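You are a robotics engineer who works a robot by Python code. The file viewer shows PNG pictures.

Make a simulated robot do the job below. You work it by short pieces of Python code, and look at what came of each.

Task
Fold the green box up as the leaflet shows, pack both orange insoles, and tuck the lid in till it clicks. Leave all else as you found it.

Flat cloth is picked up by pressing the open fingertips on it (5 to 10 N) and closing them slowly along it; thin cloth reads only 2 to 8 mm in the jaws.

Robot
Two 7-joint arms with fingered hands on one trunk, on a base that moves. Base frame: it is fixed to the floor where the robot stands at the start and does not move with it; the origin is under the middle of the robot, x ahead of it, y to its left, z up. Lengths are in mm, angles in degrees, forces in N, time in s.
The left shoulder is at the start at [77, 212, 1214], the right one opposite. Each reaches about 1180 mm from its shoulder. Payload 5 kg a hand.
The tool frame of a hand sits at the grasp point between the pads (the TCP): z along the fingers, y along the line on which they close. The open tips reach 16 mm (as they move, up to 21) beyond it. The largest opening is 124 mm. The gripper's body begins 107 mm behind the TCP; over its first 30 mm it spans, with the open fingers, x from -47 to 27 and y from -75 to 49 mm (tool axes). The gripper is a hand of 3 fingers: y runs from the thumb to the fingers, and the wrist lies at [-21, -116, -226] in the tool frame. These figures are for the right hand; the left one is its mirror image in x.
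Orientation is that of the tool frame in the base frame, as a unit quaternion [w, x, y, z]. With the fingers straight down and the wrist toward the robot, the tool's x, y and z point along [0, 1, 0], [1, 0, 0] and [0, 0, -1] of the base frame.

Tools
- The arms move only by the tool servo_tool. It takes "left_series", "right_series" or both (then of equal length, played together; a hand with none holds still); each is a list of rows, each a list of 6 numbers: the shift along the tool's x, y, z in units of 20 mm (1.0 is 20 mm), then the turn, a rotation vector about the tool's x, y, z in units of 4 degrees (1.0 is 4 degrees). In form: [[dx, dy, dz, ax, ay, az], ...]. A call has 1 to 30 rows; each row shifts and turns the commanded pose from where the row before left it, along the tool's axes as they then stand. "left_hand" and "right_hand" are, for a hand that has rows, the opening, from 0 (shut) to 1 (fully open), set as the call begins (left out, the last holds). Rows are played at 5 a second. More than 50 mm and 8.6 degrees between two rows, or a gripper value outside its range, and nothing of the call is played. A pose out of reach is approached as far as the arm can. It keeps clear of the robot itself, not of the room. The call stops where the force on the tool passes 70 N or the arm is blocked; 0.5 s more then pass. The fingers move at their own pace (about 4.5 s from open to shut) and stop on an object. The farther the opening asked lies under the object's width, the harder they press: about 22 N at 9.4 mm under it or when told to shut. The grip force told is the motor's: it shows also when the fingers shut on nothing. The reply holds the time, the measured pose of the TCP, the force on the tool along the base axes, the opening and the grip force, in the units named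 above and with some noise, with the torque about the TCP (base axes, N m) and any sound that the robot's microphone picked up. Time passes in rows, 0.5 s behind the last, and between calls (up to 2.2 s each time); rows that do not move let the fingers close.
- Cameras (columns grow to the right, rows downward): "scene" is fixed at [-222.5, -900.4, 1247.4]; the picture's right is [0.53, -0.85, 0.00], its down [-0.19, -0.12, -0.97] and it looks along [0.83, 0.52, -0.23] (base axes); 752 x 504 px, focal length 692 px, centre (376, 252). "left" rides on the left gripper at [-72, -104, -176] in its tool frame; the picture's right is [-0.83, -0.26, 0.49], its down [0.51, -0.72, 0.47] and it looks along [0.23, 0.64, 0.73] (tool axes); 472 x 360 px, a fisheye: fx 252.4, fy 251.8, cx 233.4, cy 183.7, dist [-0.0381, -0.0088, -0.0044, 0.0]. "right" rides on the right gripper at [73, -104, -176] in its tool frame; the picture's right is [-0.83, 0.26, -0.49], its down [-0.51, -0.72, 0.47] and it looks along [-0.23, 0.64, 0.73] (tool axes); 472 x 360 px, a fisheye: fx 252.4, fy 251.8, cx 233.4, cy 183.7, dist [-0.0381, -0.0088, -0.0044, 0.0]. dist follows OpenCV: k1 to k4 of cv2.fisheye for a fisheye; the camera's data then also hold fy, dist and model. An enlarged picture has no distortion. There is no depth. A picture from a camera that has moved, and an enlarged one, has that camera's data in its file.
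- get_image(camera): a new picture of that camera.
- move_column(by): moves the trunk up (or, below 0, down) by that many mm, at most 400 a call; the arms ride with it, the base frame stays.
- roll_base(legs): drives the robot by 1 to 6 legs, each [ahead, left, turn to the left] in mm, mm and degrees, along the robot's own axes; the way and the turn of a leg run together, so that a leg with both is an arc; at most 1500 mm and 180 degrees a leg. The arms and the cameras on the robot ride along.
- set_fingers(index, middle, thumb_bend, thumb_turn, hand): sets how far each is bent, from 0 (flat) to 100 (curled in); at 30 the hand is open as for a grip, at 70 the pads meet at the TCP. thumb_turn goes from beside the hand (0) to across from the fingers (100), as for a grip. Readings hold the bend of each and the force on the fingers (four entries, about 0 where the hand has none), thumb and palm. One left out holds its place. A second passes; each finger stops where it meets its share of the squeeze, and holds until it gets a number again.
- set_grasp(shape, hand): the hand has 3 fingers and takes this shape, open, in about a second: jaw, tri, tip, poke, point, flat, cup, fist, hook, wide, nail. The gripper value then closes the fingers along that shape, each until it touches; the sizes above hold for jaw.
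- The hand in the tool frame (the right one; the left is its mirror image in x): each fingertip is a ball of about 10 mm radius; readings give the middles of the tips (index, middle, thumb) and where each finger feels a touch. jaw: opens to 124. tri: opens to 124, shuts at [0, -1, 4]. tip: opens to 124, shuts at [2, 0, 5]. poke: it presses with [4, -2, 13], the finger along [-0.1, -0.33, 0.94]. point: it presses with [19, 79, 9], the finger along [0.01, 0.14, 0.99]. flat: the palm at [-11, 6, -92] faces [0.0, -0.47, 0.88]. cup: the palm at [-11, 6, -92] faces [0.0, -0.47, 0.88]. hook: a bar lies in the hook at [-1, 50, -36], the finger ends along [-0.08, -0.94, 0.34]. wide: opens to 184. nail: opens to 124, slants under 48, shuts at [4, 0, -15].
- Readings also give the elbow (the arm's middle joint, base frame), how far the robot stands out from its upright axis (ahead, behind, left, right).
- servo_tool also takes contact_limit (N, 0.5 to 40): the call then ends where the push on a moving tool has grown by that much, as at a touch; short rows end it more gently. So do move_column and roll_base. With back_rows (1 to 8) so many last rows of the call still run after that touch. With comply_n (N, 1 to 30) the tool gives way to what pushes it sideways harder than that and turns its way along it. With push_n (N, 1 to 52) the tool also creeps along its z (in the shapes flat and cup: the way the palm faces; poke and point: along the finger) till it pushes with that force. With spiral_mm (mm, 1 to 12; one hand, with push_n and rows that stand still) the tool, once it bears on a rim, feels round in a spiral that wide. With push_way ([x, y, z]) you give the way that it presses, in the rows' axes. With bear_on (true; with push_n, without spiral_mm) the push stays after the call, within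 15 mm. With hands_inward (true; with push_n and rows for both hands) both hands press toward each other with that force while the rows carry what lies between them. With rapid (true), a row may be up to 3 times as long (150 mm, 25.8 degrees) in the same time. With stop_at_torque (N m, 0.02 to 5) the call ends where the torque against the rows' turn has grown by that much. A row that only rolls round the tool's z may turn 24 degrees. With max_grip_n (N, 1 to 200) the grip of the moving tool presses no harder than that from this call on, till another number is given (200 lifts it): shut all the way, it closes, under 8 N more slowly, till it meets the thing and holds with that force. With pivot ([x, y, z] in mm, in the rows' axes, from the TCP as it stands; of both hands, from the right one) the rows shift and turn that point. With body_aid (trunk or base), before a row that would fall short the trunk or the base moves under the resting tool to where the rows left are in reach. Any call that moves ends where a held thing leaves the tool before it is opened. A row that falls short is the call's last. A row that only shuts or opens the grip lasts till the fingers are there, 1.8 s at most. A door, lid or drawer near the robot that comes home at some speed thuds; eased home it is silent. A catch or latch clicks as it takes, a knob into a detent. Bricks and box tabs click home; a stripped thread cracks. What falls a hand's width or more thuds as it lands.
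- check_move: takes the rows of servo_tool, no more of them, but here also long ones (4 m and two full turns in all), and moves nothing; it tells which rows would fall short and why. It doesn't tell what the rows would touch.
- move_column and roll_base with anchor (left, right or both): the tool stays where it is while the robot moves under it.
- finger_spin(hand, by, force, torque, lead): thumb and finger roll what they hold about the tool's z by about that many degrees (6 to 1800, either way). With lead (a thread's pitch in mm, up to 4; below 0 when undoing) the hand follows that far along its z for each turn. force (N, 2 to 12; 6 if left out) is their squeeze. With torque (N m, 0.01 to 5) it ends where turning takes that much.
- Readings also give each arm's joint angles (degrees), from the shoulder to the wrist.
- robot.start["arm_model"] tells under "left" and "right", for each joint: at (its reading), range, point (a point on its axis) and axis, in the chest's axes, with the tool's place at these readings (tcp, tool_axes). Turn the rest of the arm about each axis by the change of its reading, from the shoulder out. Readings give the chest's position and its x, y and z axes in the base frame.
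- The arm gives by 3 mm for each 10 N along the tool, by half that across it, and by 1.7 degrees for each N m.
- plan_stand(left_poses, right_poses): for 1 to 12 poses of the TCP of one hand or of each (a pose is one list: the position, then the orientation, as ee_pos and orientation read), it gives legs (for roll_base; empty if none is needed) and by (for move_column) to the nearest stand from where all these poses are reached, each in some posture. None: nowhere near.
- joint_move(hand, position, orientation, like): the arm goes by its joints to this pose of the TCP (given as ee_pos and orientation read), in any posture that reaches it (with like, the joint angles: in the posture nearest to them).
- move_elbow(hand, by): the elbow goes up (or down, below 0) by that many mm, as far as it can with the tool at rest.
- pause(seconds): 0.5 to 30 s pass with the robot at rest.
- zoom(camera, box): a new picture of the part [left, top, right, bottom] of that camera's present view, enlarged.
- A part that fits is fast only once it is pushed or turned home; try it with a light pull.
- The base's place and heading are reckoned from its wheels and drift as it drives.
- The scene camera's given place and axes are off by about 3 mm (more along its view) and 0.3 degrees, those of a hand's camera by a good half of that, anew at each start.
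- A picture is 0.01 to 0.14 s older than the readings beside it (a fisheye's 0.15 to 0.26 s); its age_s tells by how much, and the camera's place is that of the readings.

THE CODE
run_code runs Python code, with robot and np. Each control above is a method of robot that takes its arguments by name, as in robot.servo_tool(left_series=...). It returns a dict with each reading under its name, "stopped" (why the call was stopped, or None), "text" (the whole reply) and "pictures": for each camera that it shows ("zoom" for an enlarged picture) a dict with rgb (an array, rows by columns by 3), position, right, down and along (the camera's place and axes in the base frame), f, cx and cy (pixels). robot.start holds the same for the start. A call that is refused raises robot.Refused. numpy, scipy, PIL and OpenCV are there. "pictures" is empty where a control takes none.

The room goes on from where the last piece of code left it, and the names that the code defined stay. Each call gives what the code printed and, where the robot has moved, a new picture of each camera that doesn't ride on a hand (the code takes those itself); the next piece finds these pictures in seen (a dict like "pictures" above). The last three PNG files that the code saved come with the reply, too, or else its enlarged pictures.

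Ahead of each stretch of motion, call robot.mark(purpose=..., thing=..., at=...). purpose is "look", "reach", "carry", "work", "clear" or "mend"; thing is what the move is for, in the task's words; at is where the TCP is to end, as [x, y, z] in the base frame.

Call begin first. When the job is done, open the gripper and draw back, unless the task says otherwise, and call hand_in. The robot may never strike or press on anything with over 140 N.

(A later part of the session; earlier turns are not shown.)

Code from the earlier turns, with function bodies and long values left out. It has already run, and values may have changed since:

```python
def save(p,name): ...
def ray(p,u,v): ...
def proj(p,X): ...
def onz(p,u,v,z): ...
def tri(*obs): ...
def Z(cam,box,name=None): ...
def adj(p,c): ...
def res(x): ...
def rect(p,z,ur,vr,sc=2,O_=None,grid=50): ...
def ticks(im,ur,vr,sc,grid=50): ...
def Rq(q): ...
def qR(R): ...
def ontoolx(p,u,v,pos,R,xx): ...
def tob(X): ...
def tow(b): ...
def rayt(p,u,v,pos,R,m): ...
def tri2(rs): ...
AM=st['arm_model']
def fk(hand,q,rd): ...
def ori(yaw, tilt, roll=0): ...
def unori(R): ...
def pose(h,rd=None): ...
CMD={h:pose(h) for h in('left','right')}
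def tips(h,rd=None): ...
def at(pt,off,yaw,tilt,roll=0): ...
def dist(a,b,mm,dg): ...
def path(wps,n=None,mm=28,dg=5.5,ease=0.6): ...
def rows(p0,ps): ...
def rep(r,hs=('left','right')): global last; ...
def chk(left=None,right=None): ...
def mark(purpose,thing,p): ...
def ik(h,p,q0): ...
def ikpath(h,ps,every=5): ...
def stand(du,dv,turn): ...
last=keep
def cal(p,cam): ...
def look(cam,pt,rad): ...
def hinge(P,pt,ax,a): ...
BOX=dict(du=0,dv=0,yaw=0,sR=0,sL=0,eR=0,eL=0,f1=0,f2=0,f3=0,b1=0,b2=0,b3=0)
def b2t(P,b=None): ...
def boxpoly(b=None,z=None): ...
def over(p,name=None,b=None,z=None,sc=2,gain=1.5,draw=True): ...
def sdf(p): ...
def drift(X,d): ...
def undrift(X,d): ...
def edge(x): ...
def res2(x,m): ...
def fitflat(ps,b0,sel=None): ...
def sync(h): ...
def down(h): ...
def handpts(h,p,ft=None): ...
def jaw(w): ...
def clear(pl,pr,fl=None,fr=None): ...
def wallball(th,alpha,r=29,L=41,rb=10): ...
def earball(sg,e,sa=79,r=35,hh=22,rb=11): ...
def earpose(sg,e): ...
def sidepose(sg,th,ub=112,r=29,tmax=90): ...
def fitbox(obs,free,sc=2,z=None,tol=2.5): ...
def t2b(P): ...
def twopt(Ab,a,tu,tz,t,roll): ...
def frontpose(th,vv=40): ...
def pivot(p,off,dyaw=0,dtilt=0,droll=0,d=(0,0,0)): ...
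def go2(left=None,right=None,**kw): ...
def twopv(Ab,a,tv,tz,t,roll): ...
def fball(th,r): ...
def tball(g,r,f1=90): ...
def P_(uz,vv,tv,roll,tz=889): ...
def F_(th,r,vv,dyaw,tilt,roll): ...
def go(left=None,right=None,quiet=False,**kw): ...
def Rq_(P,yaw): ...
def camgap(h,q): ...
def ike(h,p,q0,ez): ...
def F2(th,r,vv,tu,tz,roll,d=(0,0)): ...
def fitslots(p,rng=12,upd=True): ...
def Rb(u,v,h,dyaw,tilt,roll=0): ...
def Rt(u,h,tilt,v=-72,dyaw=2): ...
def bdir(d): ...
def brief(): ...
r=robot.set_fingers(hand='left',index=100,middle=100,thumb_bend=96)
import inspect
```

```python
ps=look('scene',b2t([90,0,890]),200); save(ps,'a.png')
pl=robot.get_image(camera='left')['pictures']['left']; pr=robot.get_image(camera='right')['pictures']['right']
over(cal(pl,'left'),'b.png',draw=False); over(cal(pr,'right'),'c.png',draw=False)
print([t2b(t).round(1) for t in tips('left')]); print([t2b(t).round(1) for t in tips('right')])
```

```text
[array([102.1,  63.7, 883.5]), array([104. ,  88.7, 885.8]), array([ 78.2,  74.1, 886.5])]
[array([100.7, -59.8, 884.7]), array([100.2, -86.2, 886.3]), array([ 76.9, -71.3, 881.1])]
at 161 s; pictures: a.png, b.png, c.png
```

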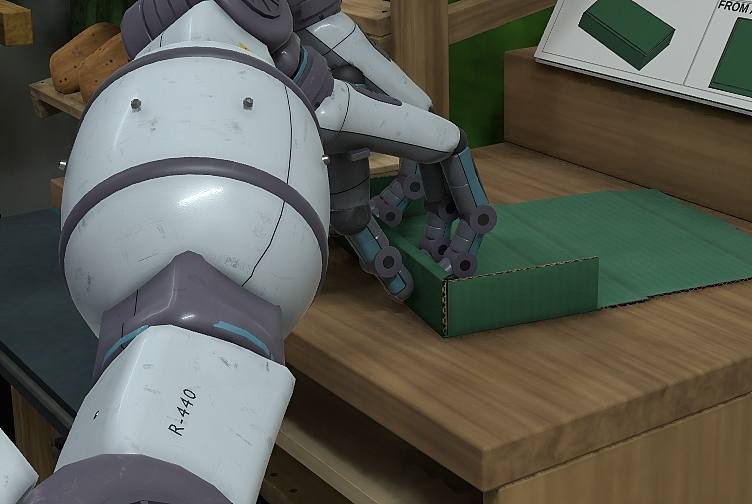

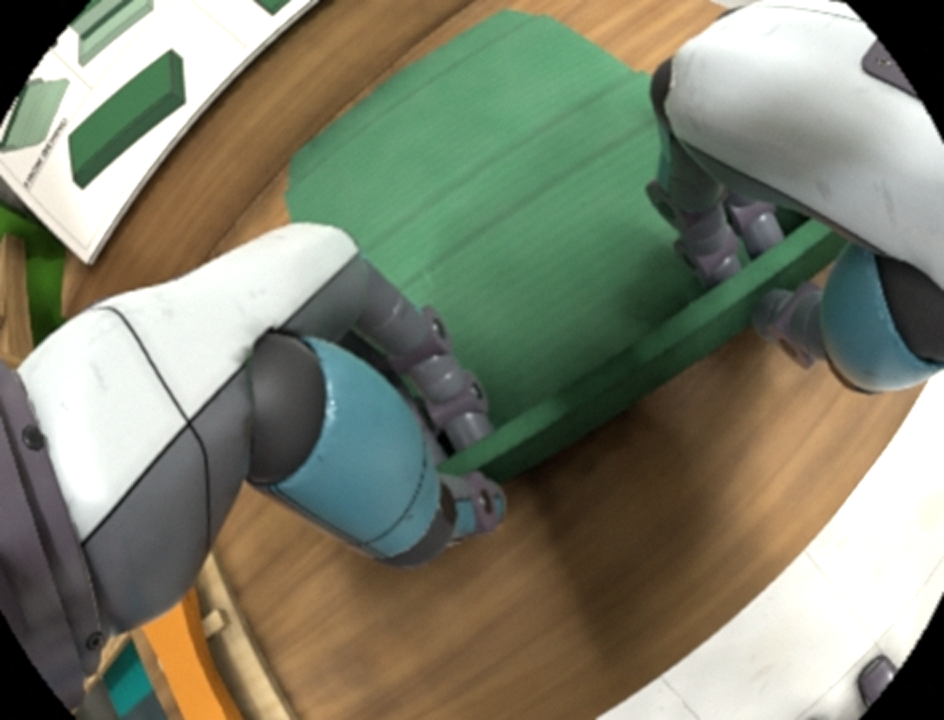

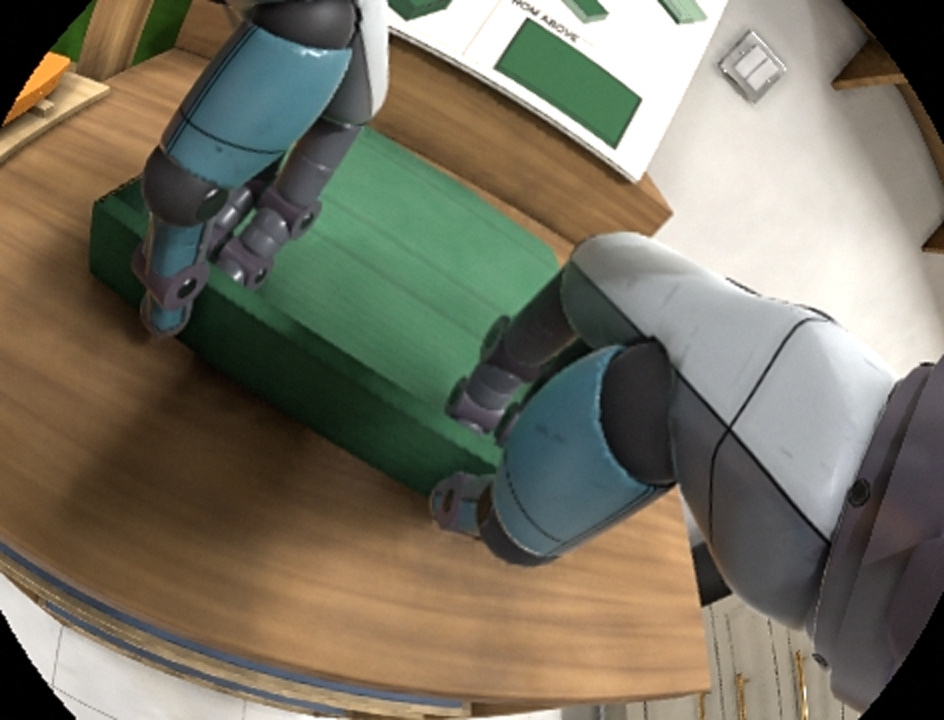

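```python
pl_=CMD['left']+np.array([0,0,-8,0,0,0]); pr_=CMD['right']+np.array([0,0,-10,0,0,0])
mark('work','green box inner wall tabs',pr_)
L=list(path([CMD['left'],pl_],n=5))+[pl_]*2; R=list(path([CMD['right'],pr_],n=5))+[pr_]*2
r=go(left=L,right=R)
print(r['text'])
ps=look('scene',b2t([90,-130,885]),45); save(ps,'a.png')
```

```text
t 162.7 stopped: None
   left_mean force : [2.04, 1.97, 12.38]
   left_touch : [[-9.9, 3.5, 0.7], [11.5, 3.4, 5.4], [-0.9, -6.4, 2.1]]
   right_mean force : [-3.66, -1.51, 14.72]
   right_touch : [[9.9, 5.9, 1.6], [-16.2, 5.9, 0.0], [-0.2, -5.8, 4.1]]
   left joints allow a turn about the tool's z of : [140.0, -160.0]
   right joints allow a turn about the tool's z of : [40.0, -230.0]
  left pose [100.1  58.1 885.7 -14.2 -13.5   0. ] cmd [100.2  58.9 876.4 -14.3 -14.    0. ] F [ 0.5  2.2 13.6] w 11.2 ff [9.9, 10.3, 0.0, 0.0, 19.5, 0.0]
     tips [[107.3, 45.5, 883.4], [114.7, 70.5, 886.4], [85.8, 60.3, 886.2]] tool [[-10.5, 10.3, -0.1], [15.6, 10.7, -3.3], [-1.4, -14.1, 2.9]] q [112.7, 34.7, -91.5, 93.6, 67.0, -69.4, 49.3]
  right pose [ 66.5 -83.4 885.4 -10.2   9.9  -0. ] cmd [ 68.4 -83.1 878.  -10.   10.    0. ] F [-2.2 -3.7 13.9] w 11.5 ff [10.5, 9.8, 0.1, 0.0, 22.2, 0.0]
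     tips [[81.1, -75.3, 884.2], [75.4, -101.0, 885.8], [55.4, -81.8, 882.3]] tool [[10.6, 12.6, 3.4], [-15.8, 11.8, 1.7], [-0.4, -11.5, 1.1]] q [72.2, 29.1, -48.7, 113.4, 12.1, -94.1, 59.2]
time: 162.7
left_ee_pos: [663.5, -214.1, 885.7]
left_orientation: [-0.104, 0.881, 0.458, -0.054]
left_ft_force: [1.3, 1.9, 13.6]
left_mean force: [2.04, 1.97, 12.38]
left_wrist_torque: [-0.03, -0.05, -0.02]
left_gripper_width: 11.2
left_grasp_force: 19.4
left_shape: fingers
left_bend: [72.0, 72.0, 68.0, 100.0]
left_finger forces: [9.9, 10.3, 0.0, 0.0, 19.5, 0.0]
left_fingertips: [[-10.5, 10.3, -0.1], [15.6, 10.7, -3.3], [-1.4, -14.1, 2.9]]
left_touch: [[-9.9, 3.5, 0.7], [11.5, 3.4, 5.4], [-0.9, -6.4, 2.1]]
left_joint angles: [112.7, 34.7, -91.5, 93.6, 67.0, -69.4, 49.3]
left_elbow: [523.2, 263.1, 1170.2]
right_ee_pos: [581.6, -334.3, 885.4]
right_orientation: [0.075, 0.867, 0.49, 0.042]
right_ft_force: [-3.4, -2.7, 13.9]
right_mean force: [-3.66, -1.51, 14.72]
right_wrist_torque: [0.03, 0.06, 0.04]
right_gripper_width: 11.5
right_grasp_force: 21.4
right_shape: fingers
right_bend: [70.0, 70.0, 68.0, 100.0]
right_finger forces: [10.5, 9.8, 0.1, 0.0, 22.2, 0.0]
right_fingertips: [[10.6, 12.6, 3.4], [-15.8, 11.8, 1.7], [-0.4, -11.5, 1.1]]
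right_touch: [[9.9, 5.9, 1.6], [-16.2, 5.9, 0.0], [-0.2, -5.8, 4.1]]
right_joint angles: [72.2, 29.1, -48.7, 113.4, 12.1, -94.1, 59.2]
right_elbow: [109.4, -515.3, 916.2]
left joints allow a turn about the tool's z of: [140.0, -160.0]
right joints allow a turn about the tool's z of: [40.0, -230.0]
trunk travel left (down, up): [-411.0, 153.0]
robot x, y, heading: [-97.8, 20.0, -21.4]
stands out: [875.0, 269.0, 535.0, 512.0]
chest position: [-45.4, -0.4, 1225.4]
chest axes: [[0.815, -0.3208, -0.4826], [0.3663, 0.9305, 0.0], [0.449, -0.1768, 0.8759]]
at 163 s; pictures: scene, a.png
```

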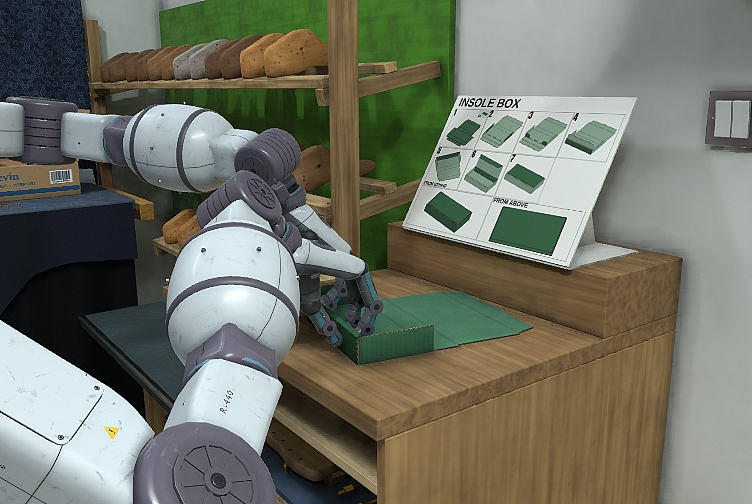

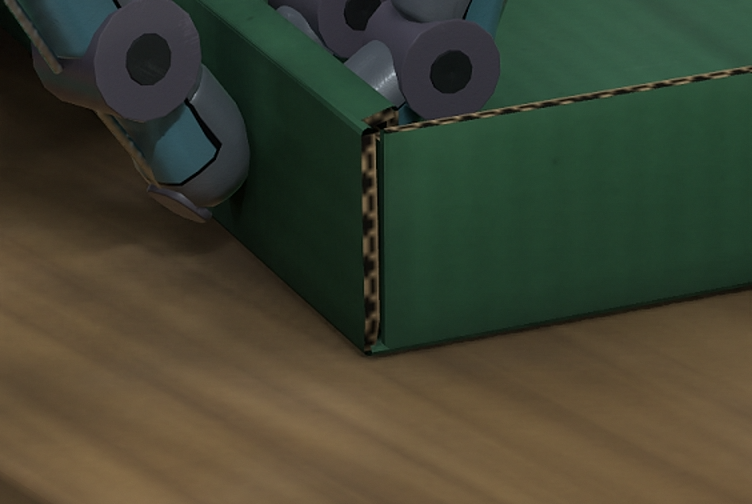

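```python
pl_=CMD['left']+np.array([0,0,-9,0,-5,0]); pr_=CMD['right']+np.array([-1,0,-8,0,-8,0])
print(chk(left=list(path([CMD['left'],pl_],n=5)),right=list(path([CMD['right'],pr_],n=5))))
print(clear(pl_,pr_,fl=jaw(11),fr=jaw(11)))
```

```text
every row is in reach
left fingertips at the last pose, as now bent (base frame): [[665.0, -228.0, 865.0], [680.0, -208.0, 868.0], [651.0, -207.0, 870.0]]
right fingertips at the last pose, as now bent (base frame): [[597.0, -331.0, 866.0], [584.0, -353.0, 867.0], [571.0, -327.0, 866.0]]
None
(21, 13, 11)
at 163 s; pictures: scene
```

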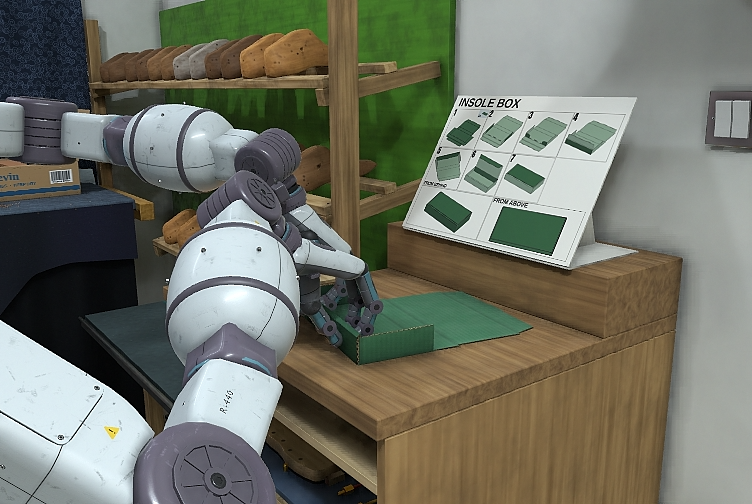

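```python
mark('work','green box inner wall tabs',pr_)
L=list(path([CMD['left'],pl_],n=6))+[pl_]*2; R=list(path([CMD['right'],pr_],n=6))+[pr_]*2
r=go(left=L,right=R)
ps=look('scene',b2t([90,-130,885]),45); save(ps,'a.png')
```

```text
t 164.4 stopped: None
   left_mean force : [2.71, 0.6, 21.55]
   left_touch : [[-10.1, 0.7, 0.8], [10.3, 2.7, 4.2], [-0.3, -9.8, -0.7]]
   right_mean force : [0.03, -3.16, 26.31]
   right_touch : [[9.5, 5.6, 3.1], [-15.7, 4.6, 0.6], [-0.2, -4.3, 2.0]]
   left joints allow a turn about the tool's z of : [130.0, -140.0]
   right joints allow a turn about the tool's z of : [30.0, -230.0]
   heard : click, click
  left pose [101.7  55.8 882.3 -14.  -18.1  -0.3] cmd [100.2  58.9 867.4 -14.3 -19.    0. ] F [ 3.   2.1 22.6] w 10.6 ff [11.8, 12.1, 0.1, 0.0, 22.1, 0.1]
     tips [[108.1, 43.5, 882.1], [114.2, 68.2, 883.8], [86.2, 58.4, 884.5]] tool [[-10.4, 8.8, -2.6], [15.0, 8.2, -4.3], [-1.3, -15.6, 2.8]] q [112.6, 32.6, -91.0, 89.1, 71.6, -71.9, 45.8]
  right pose [ 65.9 -81.9 883.7 -10.    2.6   0.2] cmd [ 67.4 -83.1 870.  -10.    2.    0. ] F [ 2.2 -1.7 27.3] w 11.1 ff [12.6, 12.5, 0.0, 0.0, 22.9, 0.0]
     tips [[80.2, -74.7, 880.8], [75.4, -100.0, 883.5], [55.1, -79.5, 881.1]] tool [[9.6, 12.7, 3.5], [-16.2, 12.5, 0.7], [0.5, -11.2, 2.1]] q [73.6, 27.5, -46.4, 109.9, 18.9, -97.3, 56.9]
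at 164 s; pictures: scene, a.png
```

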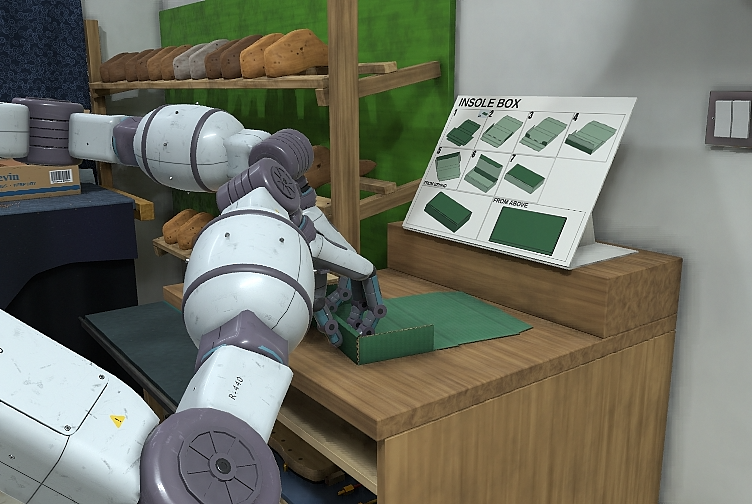

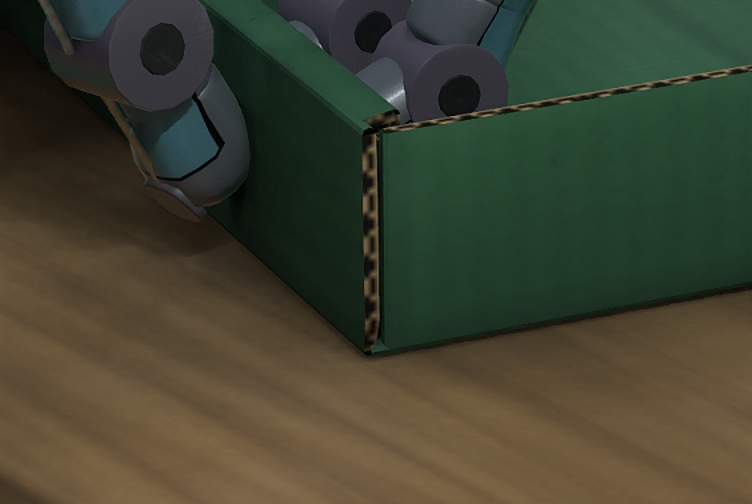

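```python
z=Z('scene',[425,105,625,215],'a.png')
pl=cal(robot.get_image(camera='left')['pictures']['left'],'left'); pr=cal(robot.get_image(camera='right')['pictures']['right'],'right')
BOX.update(sR=90,sL=90,f1=90,f2=85,f3=95)
over(pl,'b.png'); over(pr,'c.png')
```

```text
at 164 s; pictures: a.png, b.png, c.png
```

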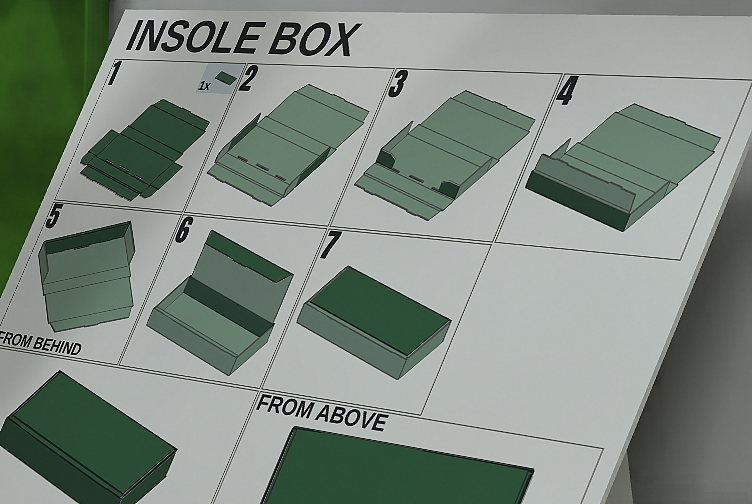

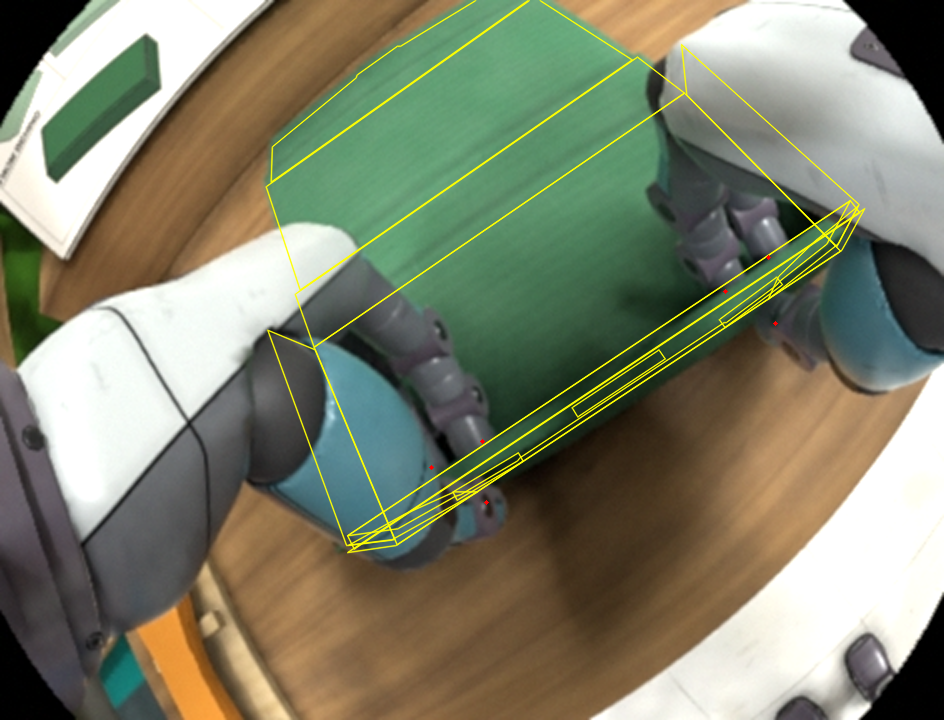

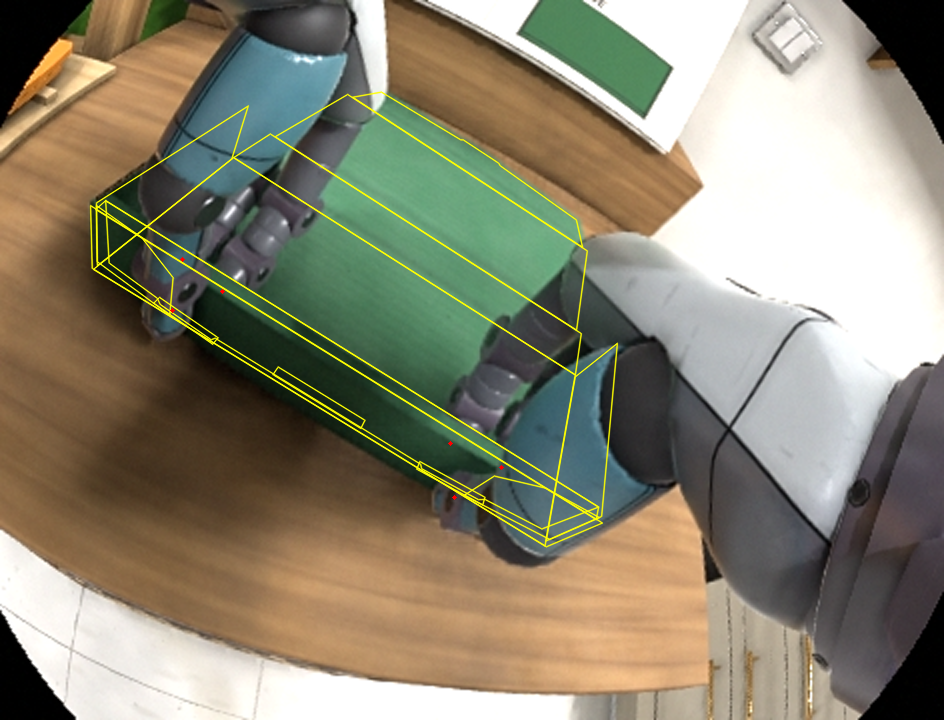

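```python
print(AM['right']['range'])
ps=look('scene',b2t([90,-90,905]),70); over(ps,'a.png',sc=1.5,draw=False)
B2={**BOX,'du':-85,'dv':-20,'yaw':0}
for nm,p in dict(under=[300,-75,885,0,-16,0],under2=[300,-75,885,0,-10,0],fold=[262,-75,885,0,18,0],up=[85,-75,1005,0,65,0]).items():
    p=np.array(p,float)
    q,e=ik('right',p,last['right_joint angles']); print(nm,q.round(0),round(e,1),'camgap',round(camgap('right',q)),'elbow',tob(fk('right',q,last)[2][3]).round(0))
    for ez in(1000,1100):
        q=ike('right',p,last['right_joint angles'],ez); print('   ',q.round(0),'camgap',round(camgap('right',q)),'elbow',tob(fk('right',q,last)[2][3]).round(0))
print(camgap('right',last['right_joint angles']),camgap('left',last['left_joint angles']))
for p in ([7,52,882,-3,-18,0],[7,52,882,-3,-8,0],[3,52,882,-3,5,0]):
    q,e=ik('left',np.array(p,float),last['left_joint angles']); print(q.round(0),round(e,1),'camgap',round(camgap('left',q)),'elbow',tob(fk('left',q,last)[2][3]).round(0))
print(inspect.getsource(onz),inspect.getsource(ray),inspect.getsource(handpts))
```

```text
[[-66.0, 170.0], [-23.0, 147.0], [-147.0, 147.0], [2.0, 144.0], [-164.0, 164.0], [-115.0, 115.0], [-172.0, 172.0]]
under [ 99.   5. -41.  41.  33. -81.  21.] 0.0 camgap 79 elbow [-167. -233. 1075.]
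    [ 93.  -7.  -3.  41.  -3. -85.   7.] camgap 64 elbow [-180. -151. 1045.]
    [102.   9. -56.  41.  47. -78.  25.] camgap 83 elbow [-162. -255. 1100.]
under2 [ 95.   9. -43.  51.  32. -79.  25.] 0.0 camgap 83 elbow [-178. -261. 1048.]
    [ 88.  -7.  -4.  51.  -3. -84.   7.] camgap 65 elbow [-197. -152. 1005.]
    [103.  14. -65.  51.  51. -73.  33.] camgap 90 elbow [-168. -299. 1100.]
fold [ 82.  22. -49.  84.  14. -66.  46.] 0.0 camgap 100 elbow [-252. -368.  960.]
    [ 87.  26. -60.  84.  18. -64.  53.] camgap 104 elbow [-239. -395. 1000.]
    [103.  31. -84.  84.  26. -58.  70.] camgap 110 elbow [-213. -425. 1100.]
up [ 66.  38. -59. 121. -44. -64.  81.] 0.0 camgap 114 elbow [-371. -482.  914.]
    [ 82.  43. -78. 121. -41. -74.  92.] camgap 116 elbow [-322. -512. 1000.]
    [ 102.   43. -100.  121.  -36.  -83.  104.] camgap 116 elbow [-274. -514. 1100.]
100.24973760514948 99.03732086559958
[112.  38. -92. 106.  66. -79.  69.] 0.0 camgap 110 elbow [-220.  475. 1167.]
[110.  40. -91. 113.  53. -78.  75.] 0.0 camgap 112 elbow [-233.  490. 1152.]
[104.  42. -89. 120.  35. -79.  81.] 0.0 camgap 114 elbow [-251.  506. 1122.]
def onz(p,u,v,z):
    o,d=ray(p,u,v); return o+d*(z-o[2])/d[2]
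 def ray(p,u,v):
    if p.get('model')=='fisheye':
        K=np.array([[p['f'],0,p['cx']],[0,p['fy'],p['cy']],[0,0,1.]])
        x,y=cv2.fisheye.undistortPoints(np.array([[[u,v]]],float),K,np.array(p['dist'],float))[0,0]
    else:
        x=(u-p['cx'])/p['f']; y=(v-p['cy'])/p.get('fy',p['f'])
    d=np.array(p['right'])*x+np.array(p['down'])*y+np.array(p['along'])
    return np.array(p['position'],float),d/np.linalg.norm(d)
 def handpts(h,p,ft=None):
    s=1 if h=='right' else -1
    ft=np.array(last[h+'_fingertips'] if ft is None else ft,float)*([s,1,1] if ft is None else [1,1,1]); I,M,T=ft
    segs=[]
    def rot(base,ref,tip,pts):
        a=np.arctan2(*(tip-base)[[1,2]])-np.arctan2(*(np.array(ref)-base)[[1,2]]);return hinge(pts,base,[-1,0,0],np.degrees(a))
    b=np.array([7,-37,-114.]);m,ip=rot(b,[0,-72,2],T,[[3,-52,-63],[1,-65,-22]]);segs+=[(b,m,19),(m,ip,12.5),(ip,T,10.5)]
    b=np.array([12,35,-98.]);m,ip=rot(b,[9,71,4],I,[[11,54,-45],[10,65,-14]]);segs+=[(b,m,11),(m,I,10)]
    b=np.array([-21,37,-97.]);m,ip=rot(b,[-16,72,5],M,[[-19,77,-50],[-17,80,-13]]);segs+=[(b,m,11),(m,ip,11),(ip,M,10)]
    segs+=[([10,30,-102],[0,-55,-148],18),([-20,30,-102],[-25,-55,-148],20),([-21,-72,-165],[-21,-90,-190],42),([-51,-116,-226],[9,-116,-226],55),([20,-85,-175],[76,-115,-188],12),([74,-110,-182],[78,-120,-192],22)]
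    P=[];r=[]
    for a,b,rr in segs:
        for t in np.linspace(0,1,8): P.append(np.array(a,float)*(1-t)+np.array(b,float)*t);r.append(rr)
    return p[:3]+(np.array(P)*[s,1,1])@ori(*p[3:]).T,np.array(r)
at 164 s; pictures: a.png
```

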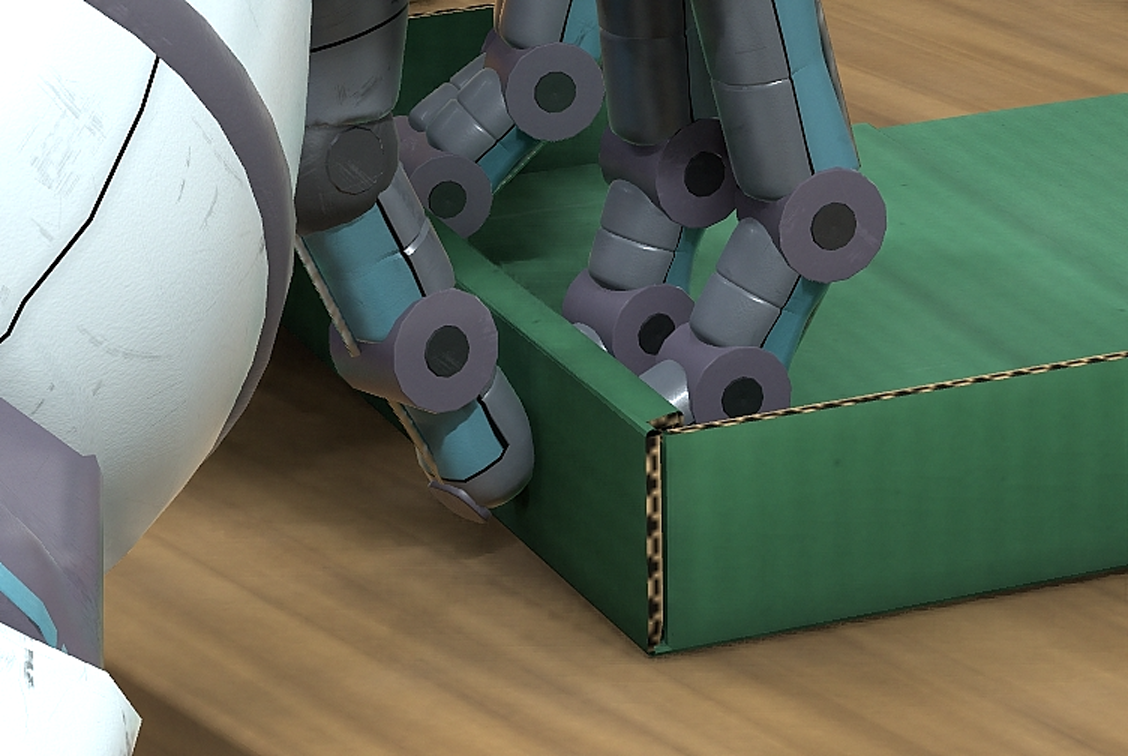

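```python
mL=pose('left');mR=pose('right')
gL=t2b(mL[:3]);print(gL)
B2={**BOX,'du':-85,'dv':-20,'yaw':0}
def Lhold(b,tilt,press=0):
    P=hinge(gL,np.array([84.5,0,860]),[0,-1,0],tilt)
    return np.r_[b2t(P,b)-[0,0,press],mL[3]+b['yaw']-BOX0['yaw'],mL[4]+tilt,0]
BOX0=dict(BOX)
l0=Lhold(BOX,0,0); l1=Lhold({**BOX,'du':-60,'dv':-22,'yaw':-3.5},2,0); l2=Lhold(B2,10,0); l3=Lhold(B2,10,4)
r0=np.r_[mR[:3]+[0,0,1],-10,2,0]; r1=np.array([70,-82,932,-9,0,0.]); r2=np.array([180,-80,965,-5,-9,0.]); r3=np.array([308,-78,938,0,-18,0.])
R=list(path([CMD['right'],r0],n=3))+list(path([r0,r1,r2,r3],n=17))
L=list(path([CMD['left'],l0],n=3))+[l0]*4+list(path([l0,l1,l2],n=11))+list(path([l2,l3],n=2))
print(min(clear(a,b,fl=jaw(11),fr=jaw(50)) for a,b in zip(L,R)))
print(np.round(R[3:9],0)); chk(L,R)
```

```text
[ 95.   72.5 882.3]
(-25, 11, 13)
[[ 66. -82. 895. -10.   2.   0.]
 [ 67. -82. 909. -10.   1.   0.]
 [ 68. -82. 924.  -9.   1.   0.]
 [ 71. -82. 934.  -9.  -0.   0.]
 [ 80. -82. 943.  -8.  -1.   0.]
 [ 99. -82. 951.  -8.  -3.   0.]]
every row is in reach
left fingertips at the last pose, as now bent (base frame): [[576.0, -199.0, 881.0], [586.0, -177.0, 883.0], [557.0, -181.0, 879.0]]
right fingertips at the last pose, as now bent (base frame): [[822.0, -409.0, 928.0], [813.0, -433.0, 930.0], [798.0, -411.0, 937.0]]
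at 164 s; pictures: scene
```

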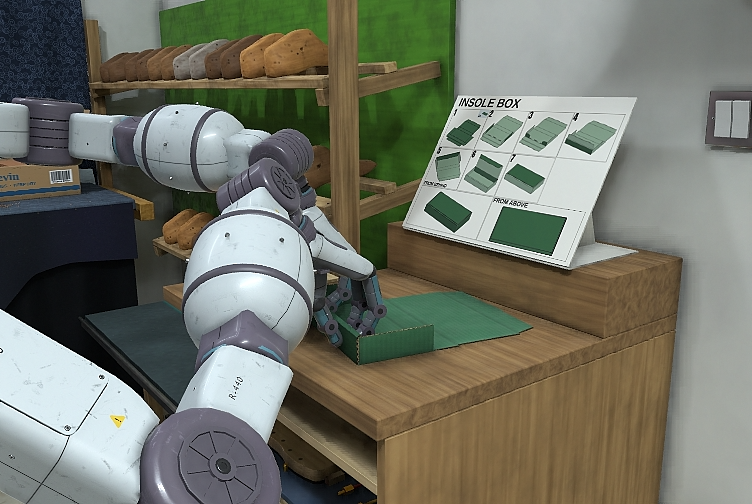

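```python
r1=np.array([65,-93,930,-9,2,0.]); r1b=np.array([95,-140,955,-7,-2,0.]); r2=np.array([190,-135,965,-4,-10,0.])
R=list(path([CMD['right'],r0],n=3))+list(path([r0,r1,r1b,r2,r3],n=18))
L=list(path([CMD['left'],l0],n=3))+[l0]*5+list(path([l0,l1,l2],n=11))+list(path([l2,l3],n=2))
print([clear(a,b,fl=jaw(11),fr=jaw(50)) for a,b in zip(L,R)])
print(np.round([np.r_[t2b(r[:3])] for r in R[3:9]],0))
```

```text
[(20, 13, 11), (19, 13, 11), (19, 13, 11), (21, 13, 11), (26, 13, 11), (24, 13, 13), (24, 13, 13), (21, 13, 13), (20, 13, 13), (18, 13, 13), (31, 13, 13), (42, 11, 13), (67, 11, 13), (96, 11, 13), (127, 11, 13), (160, 11, 13), (191, 11, 13), (206, 8, 2), (217, 8, 2), (223, 8, 2), (227, 8, 2)]
[[  87.  -70.  896.]
 [  87.  -73.  910.]
 [  88.  -78.  924.]
 [  90.  -85.  935.]
 [ 102. -103.  945.]
 [ 120. -119.  953.]]
at 164 s; pictures: none, as the robot has not moved
```

```python
mark('reach','green box tuck flap',r3)
r=go2(left=L,right=R,rh=63/124)
BOX.update(B2)
_boxpoly=boxpoly
def boxpoly(b=None,z=None):
    b=b or BOX
    P=_boxpoly({**b,'du':0,'dv':0,'yaw':0},z)
    return {k:b2t(hinge(v,np.array([84.5,0,860]),[0,-1,0],b.get('tip',0)),b) for k,v in P.items()}
BOX['tip']=10
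def hp(h): return cal(robot.get_image(camera=h)['pictures'][h],h)
ps=look('scene',[180,-80,900],170); over(ps,'a.png',sc=1.5)
pr=hp('right'); over(pr,'c.png')
pl=hp('left'); over(pl,'b.png')
```

```text
t 169.1 stopped: None
   left_touch : [[-10.4, 3.1, -0.4], [12.9, 1.6, 1.5], [-1.0, -6.5, 1.7]]
   left joints allow a turn about the tool's z of : [230.0, -100.0]
   right joints allow a turn about the tool's z of : [40.0, -30.0]
t 169.1 stopped: None
   left_touch : [[-10.4, 3.1, -0.4], [12.9, 1.6, 1.5], [-1.0, -6.5, 1.7]]
   left joints allow a turn about the tool's z of : [230.0, -100.0]
   right joints allow a turn about the tool's z of : [40.0, -30.0]
  left pose [  5.4  50.4 885.5  -2.3  -8.3   0.1] cmd [  6.   52.5 879.8  -2.7  -8.1   0. ] F [3.7 1.1 5.1] w 10.6 ff [11.1, 8.7, 0.1, 0.1, 17.4, 0.1]
     tips [[14.1, 40.1, 885.0], [15.8, 64.7, 887.3], [-9.6, 50.7, 883.3]] tool [[-10.0, 9.1, -0.8], [14.7, 9.4, -3.2], [-0.3, -14.5, 4.3]] q [112.1, 39.7, -93.3, 113.4, 53.9, -77.2, 76.7]
  right pose [309.3 -75.7 933.7  -0.2 -18.4   0. ] cmd [308. -78. 938.   0. -18.   0.] F [ 0.2 -0.2  0.5] w 62.9 ff [0.1, 0.1, 0.1, 0.0, 0.0, 0.0]
     tips [[347.1, -66.8, 916.6], [347.1, -91.9, 915.9], [268.7, -75.3, 942.4]] tool [[9.1, 41.2, 4.3], [-16.0, 41.5, 4.9], [0.3, -41.3, 4.6]] q [104.6, 4.0, -43.2, 35.4, 37.4, -84.0, 19.6]
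at 169 s; pictures: scene, a.png, c.png, b.png
```

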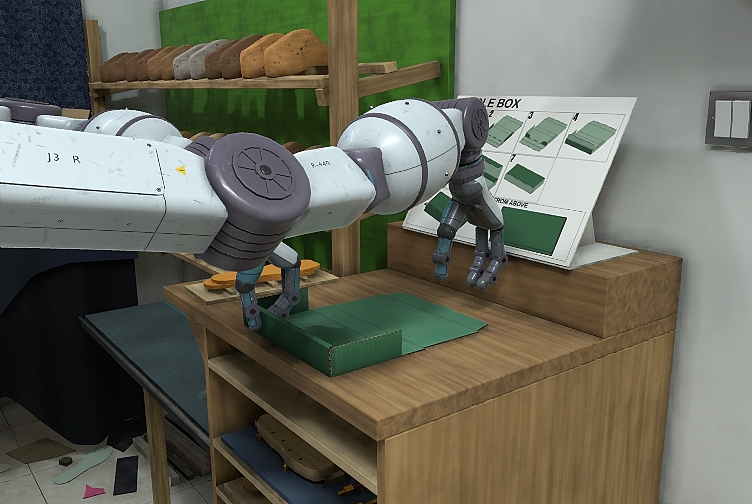

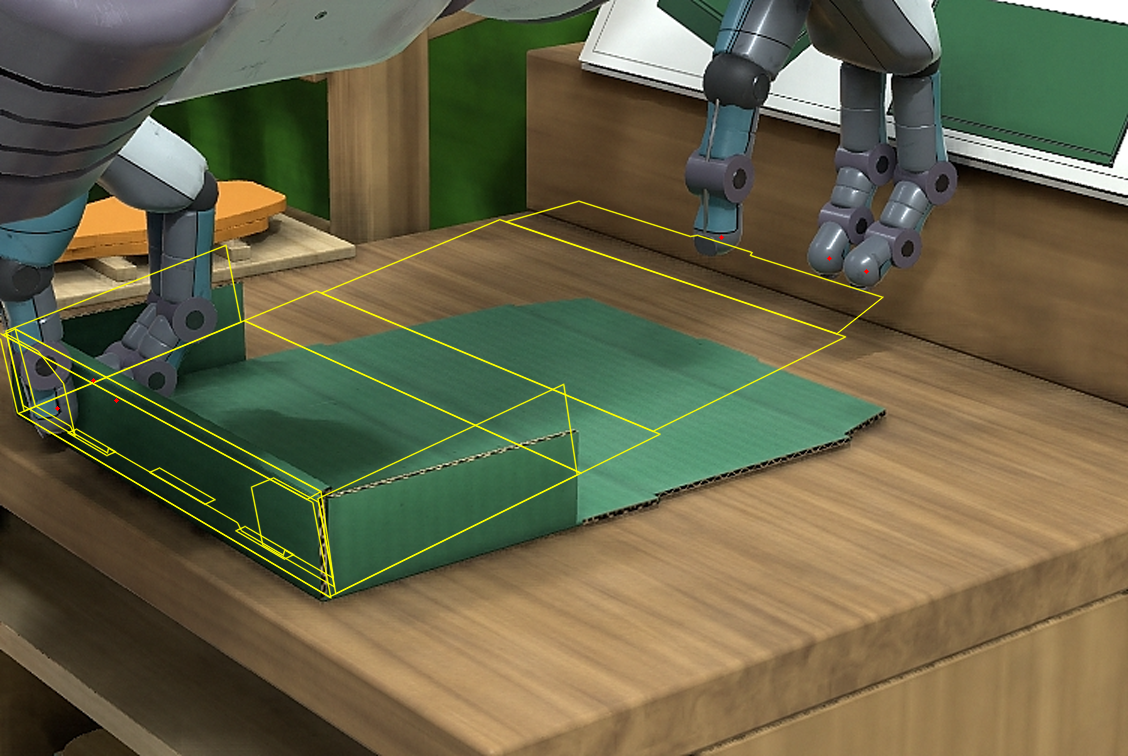

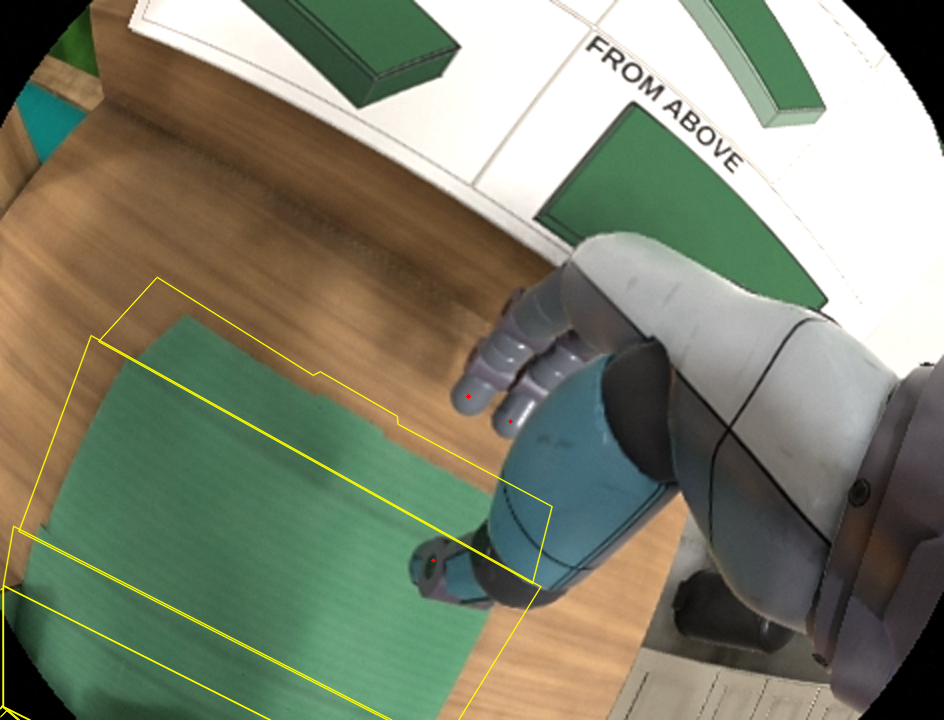

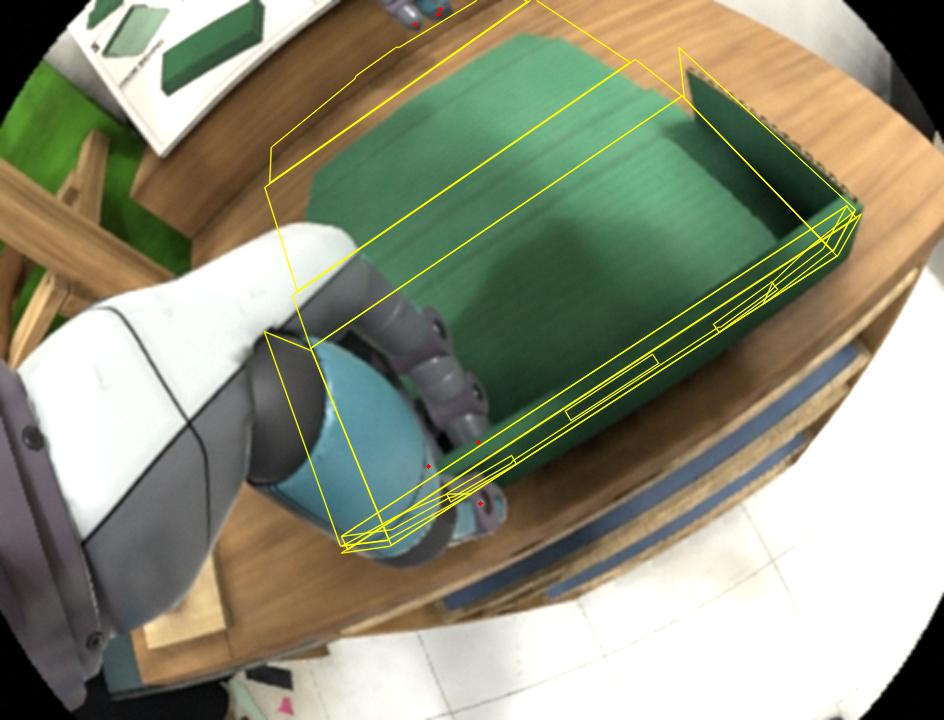

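```python
l4=CMD['left']+np.array([-1,0,-2,0,16,0])
mark('work','green box',l4)
r=go(left=path([CMD['left'],l4],n=5))
ps=look('scene',[180,-80,900],170); over(ps,'a.png',sc=1.5)
pr=hp('right'); over(pr,'c.png')
```

```text
t 170.3 stopped: None
   left_touch : [[-10.2, 3.3, -0.3], [14.2, 3.5, -3.9], [-0.2, -6.0, 2.8]]
   left joints allow a turn about the tool's z of : [240.0, -90.0]
  left pose [  3.1  49.4 883.5  -2.9   7.8  -0. ] cmd [  5.   52.5 877.8  -2.7   7.9   0. ] F [-2.   1.3 10.1] w 11.3 ff [10.9, 9.0, 0.0, 0.1, 20.8, 0.0]
     tips [[12.6, 38.5, 884.5], [13.1, 63.8, 888.0], [-11.0, 48.5, 879.0]] tool [[-10.4, 10.1, 0.4], [14.8, 9.8, -3.2], [-1.6, -14.5, 2.6]] q [109.6, 42.1, -95.9, 121.7, 32.6, -77.1, 86.4]
  right pose [307.9 -76.8 935.2  -0.4 -18.2   0.1] cmd [308. -78. 938.   0. -18.   0.] F [ 0.5 -0.2  0.8] w 62.9 ff [0.0, 0.0, 0.0, 0.0, 0.0, 0.0]
     tips [[345.8, -68.0, 918.3], [345.7, -93.1, 917.6], [267.2, -76.2, 943.7]] tool [[9.1, 41.2, 4.3], [-16.0, 41.5, 4.9], [0.3, -41.3, 4.6]] q [104.4, 4.1, -43.2, 35.7, 37.4, -84.0, 19.8]
at 170 s; pictures: scene, a.png, c.png
```

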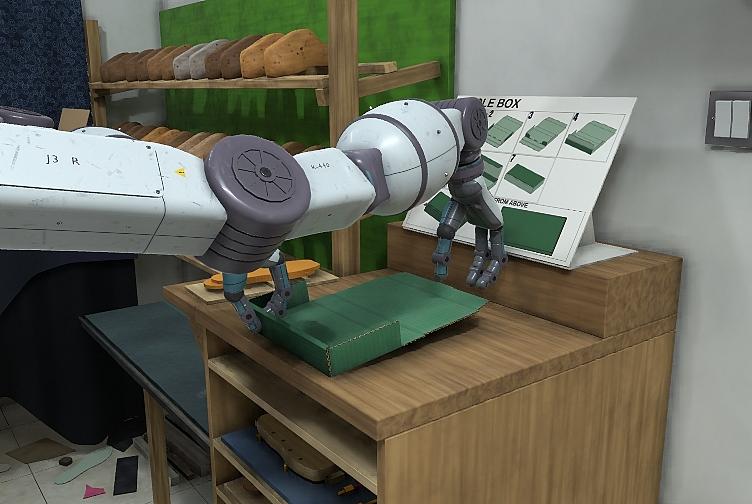

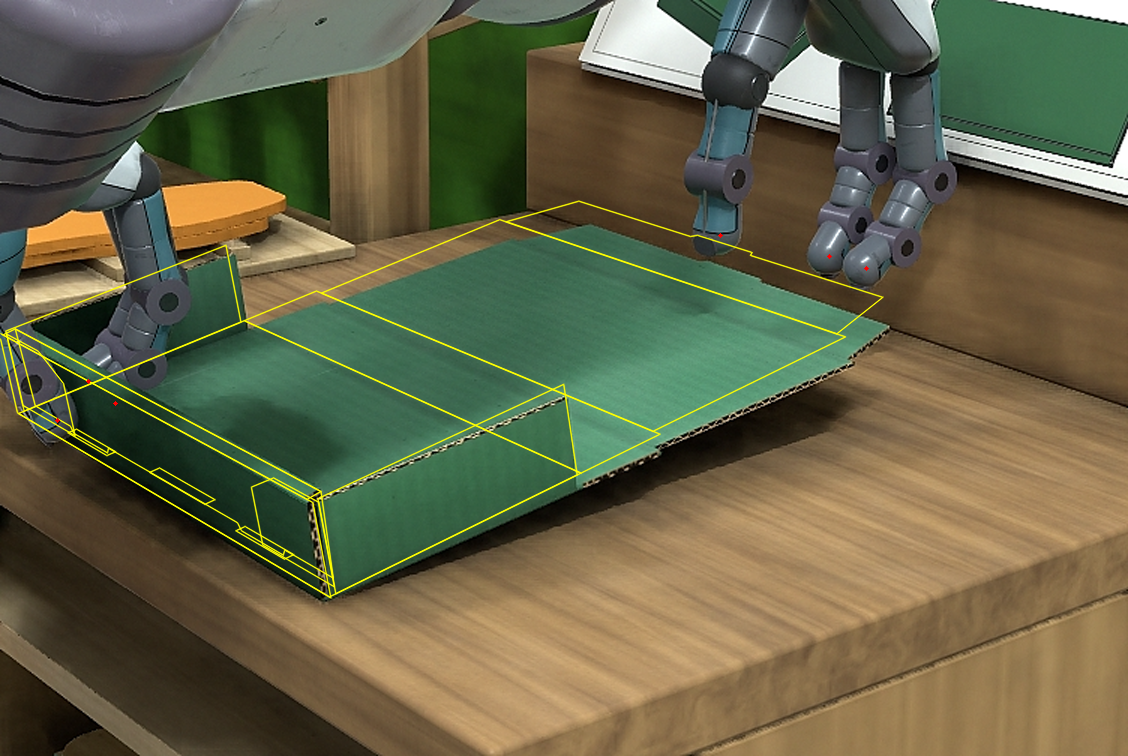

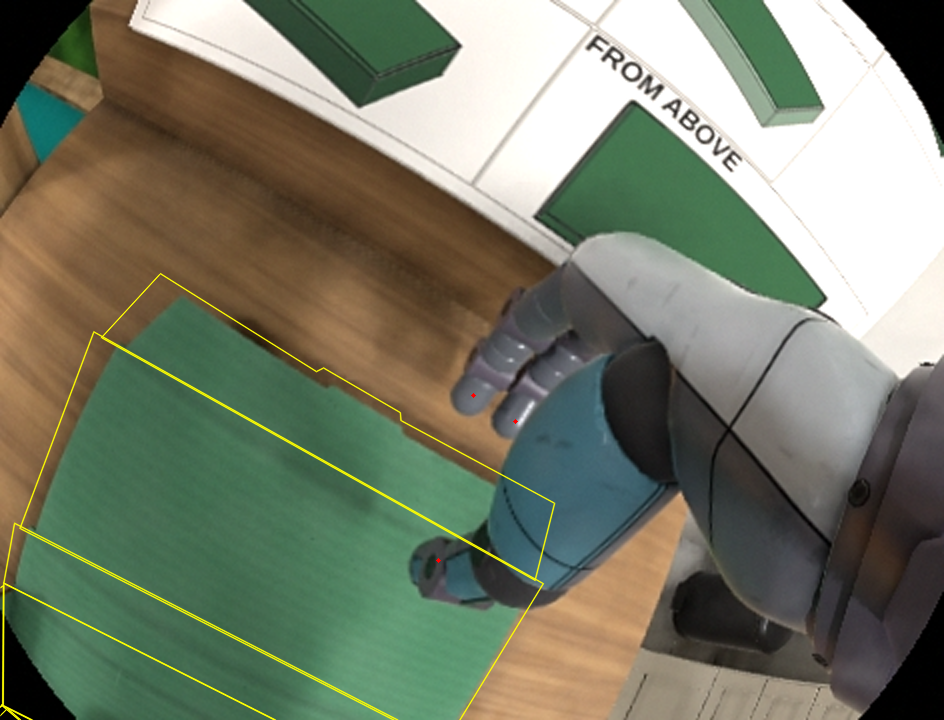

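```python
k=2/1.5
obs=[(ps,(888*k,327*k),'tuck',6),(ps,(588*k,227*k),'tuck',1),(ps,(853*k,364*k),'lid',2),(ps,(328*k,597*k),'front',3),(ps,(660*k,452*k),'back',2),(ps,(566*k,397*k),'sideR',2),(pr,(181,298),'tuck',1)]
fitbox(obs,['du','dv','yaw','tip','b1'],tol=4)
print(boxpoly()['tuck'].round(1))
def onv(p,px,v,sc=1.5):
    o,d=ray(p,px[0]/sc,px[1]/sc);o2=tob(o);d2=tob(o+d)-o2;return o2+d2*(v-o2[1])/d2[1]
for px in((908,246),(942,181)): print(onv(ps,px,-93-10).round(1))
print(onv(ps,(737,178),-76-11))
```

```text
{'du': -89.1, 'dv': -26.3, 'yaw': -0.7, 'tip': 8.7, 'b1': -1.4} res mm [ 1.3  0.6  0.2 -0.2 -0.4  0.4 -1.   3.2  0.8  0.  -0.3 -0.2 -1.7 -1.9]
[[ 277.1   92.9  900.4]
 [ 317.1   81.4  905.6]
 [ 315.9   -7.6  905.6]
 [ 318.9   -9.6  906. ]
 [ 318.4  -49.6  906. ]
 [ 315.4  -51.6  905.6]
 [ 314.2 -140.6  905.6]
 [ 273.9 -151.1  900.4]]
[ 363.3 -103.   927.8]
[ 385.  -103.   956.4]
[267.1 -87.  972.7]
at 170 s; pictures: none, as the robot has not moved
```

```python
FO=[-3.5,41.3,4.6]; TO=[0.3,-41.3,4.6]
V0=-82
w1=at([339,V0,892],FO,0,-18); w2=at([326,V0,880],FO,0,-18); w3=at([311,V0,879],FO,0,-15)
w4=at([227,V0+3.8,867],TO,0,4)
R=list(path([CMD['right'],w1,w2,w3],n=7))+list(path([w3,w4],n=8))+[w4]
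l5=CMD['left']+np.array([0,-2,-2,0,-16,0])
L=[CMD['left']]*7+list(path([CMD['left'],l5],n=6))+[l5]*3
mark('work','green box tuck flap',w4)
r=go(left=L,right=R)
BOX.update(tip=0,b1=0,b3=45)
ps=look('scene',[260,-110,890],80); over(ps,'a.png',sc=1.5)
pr=hp('right'); over(pr,'c.png')
```

```text
t 174.0 stopped: None
   left_touch : [[-9.9, 3.4, 0.6], [15.5, 3.0, 0.8], [0.3, -6.3, 2.1]]
   right_touch : [[9.2, 41.8, -6.3], [-15.5, 38.3, -2.9], [3.2, -45.3, 15.1]]
   left joints allow a turn about the tool's z of : [160.0, -60.0]
   right joints allow a turn about the tool's z of : [100.0, -100.0]
  left pose [  5.4  49.3 882.9  -2.5  -7.6  -0.2] cmd [  5.   50.5 875.8  -2.7  -8.1   0. ] F [ 4.1  4.4 10.6] w 10.8 ff [12.0, 10.8, 0.0, 0.1, 19.6, 0.0]
     tips [[15.0, 38.8, 882.3], [16.1, 63.7, 884.7], [-8.5, 50.3, 882.6]] tool [[-10.1, 10.1, -0.7], [14.8, 9.8, -3.2], [0.4, -13.8, 2.1]] q [111.9, 39.7, -93.6, 113.2, 53.2, -76.5, 76.9]
  right pose [266.3 -76.9 880.3   0.    2.6   0.5] cmd [267.9 -78.5 874.5   0.    4.    0. ] F [ 1.8 -1.1 14.3] w 63.5 ff [2.1, 1.9, 0.0, 0.0, 17.6, 0.0]
     tips [[311.6, -68.3, 876.8], [308.0, -92.8, 877.1], [226.2, -79.0, 875.8]] tool [[8.5, 45.1, 5.6], [-16.0, 41.5, 4.9], [-2.1, -40.2, 2.7]] q [86.1, 17.5, -45.7, 73.6, 26.2, -75.3, 35.7]
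at 174 s; pictures: scene, a.png, c.png
```

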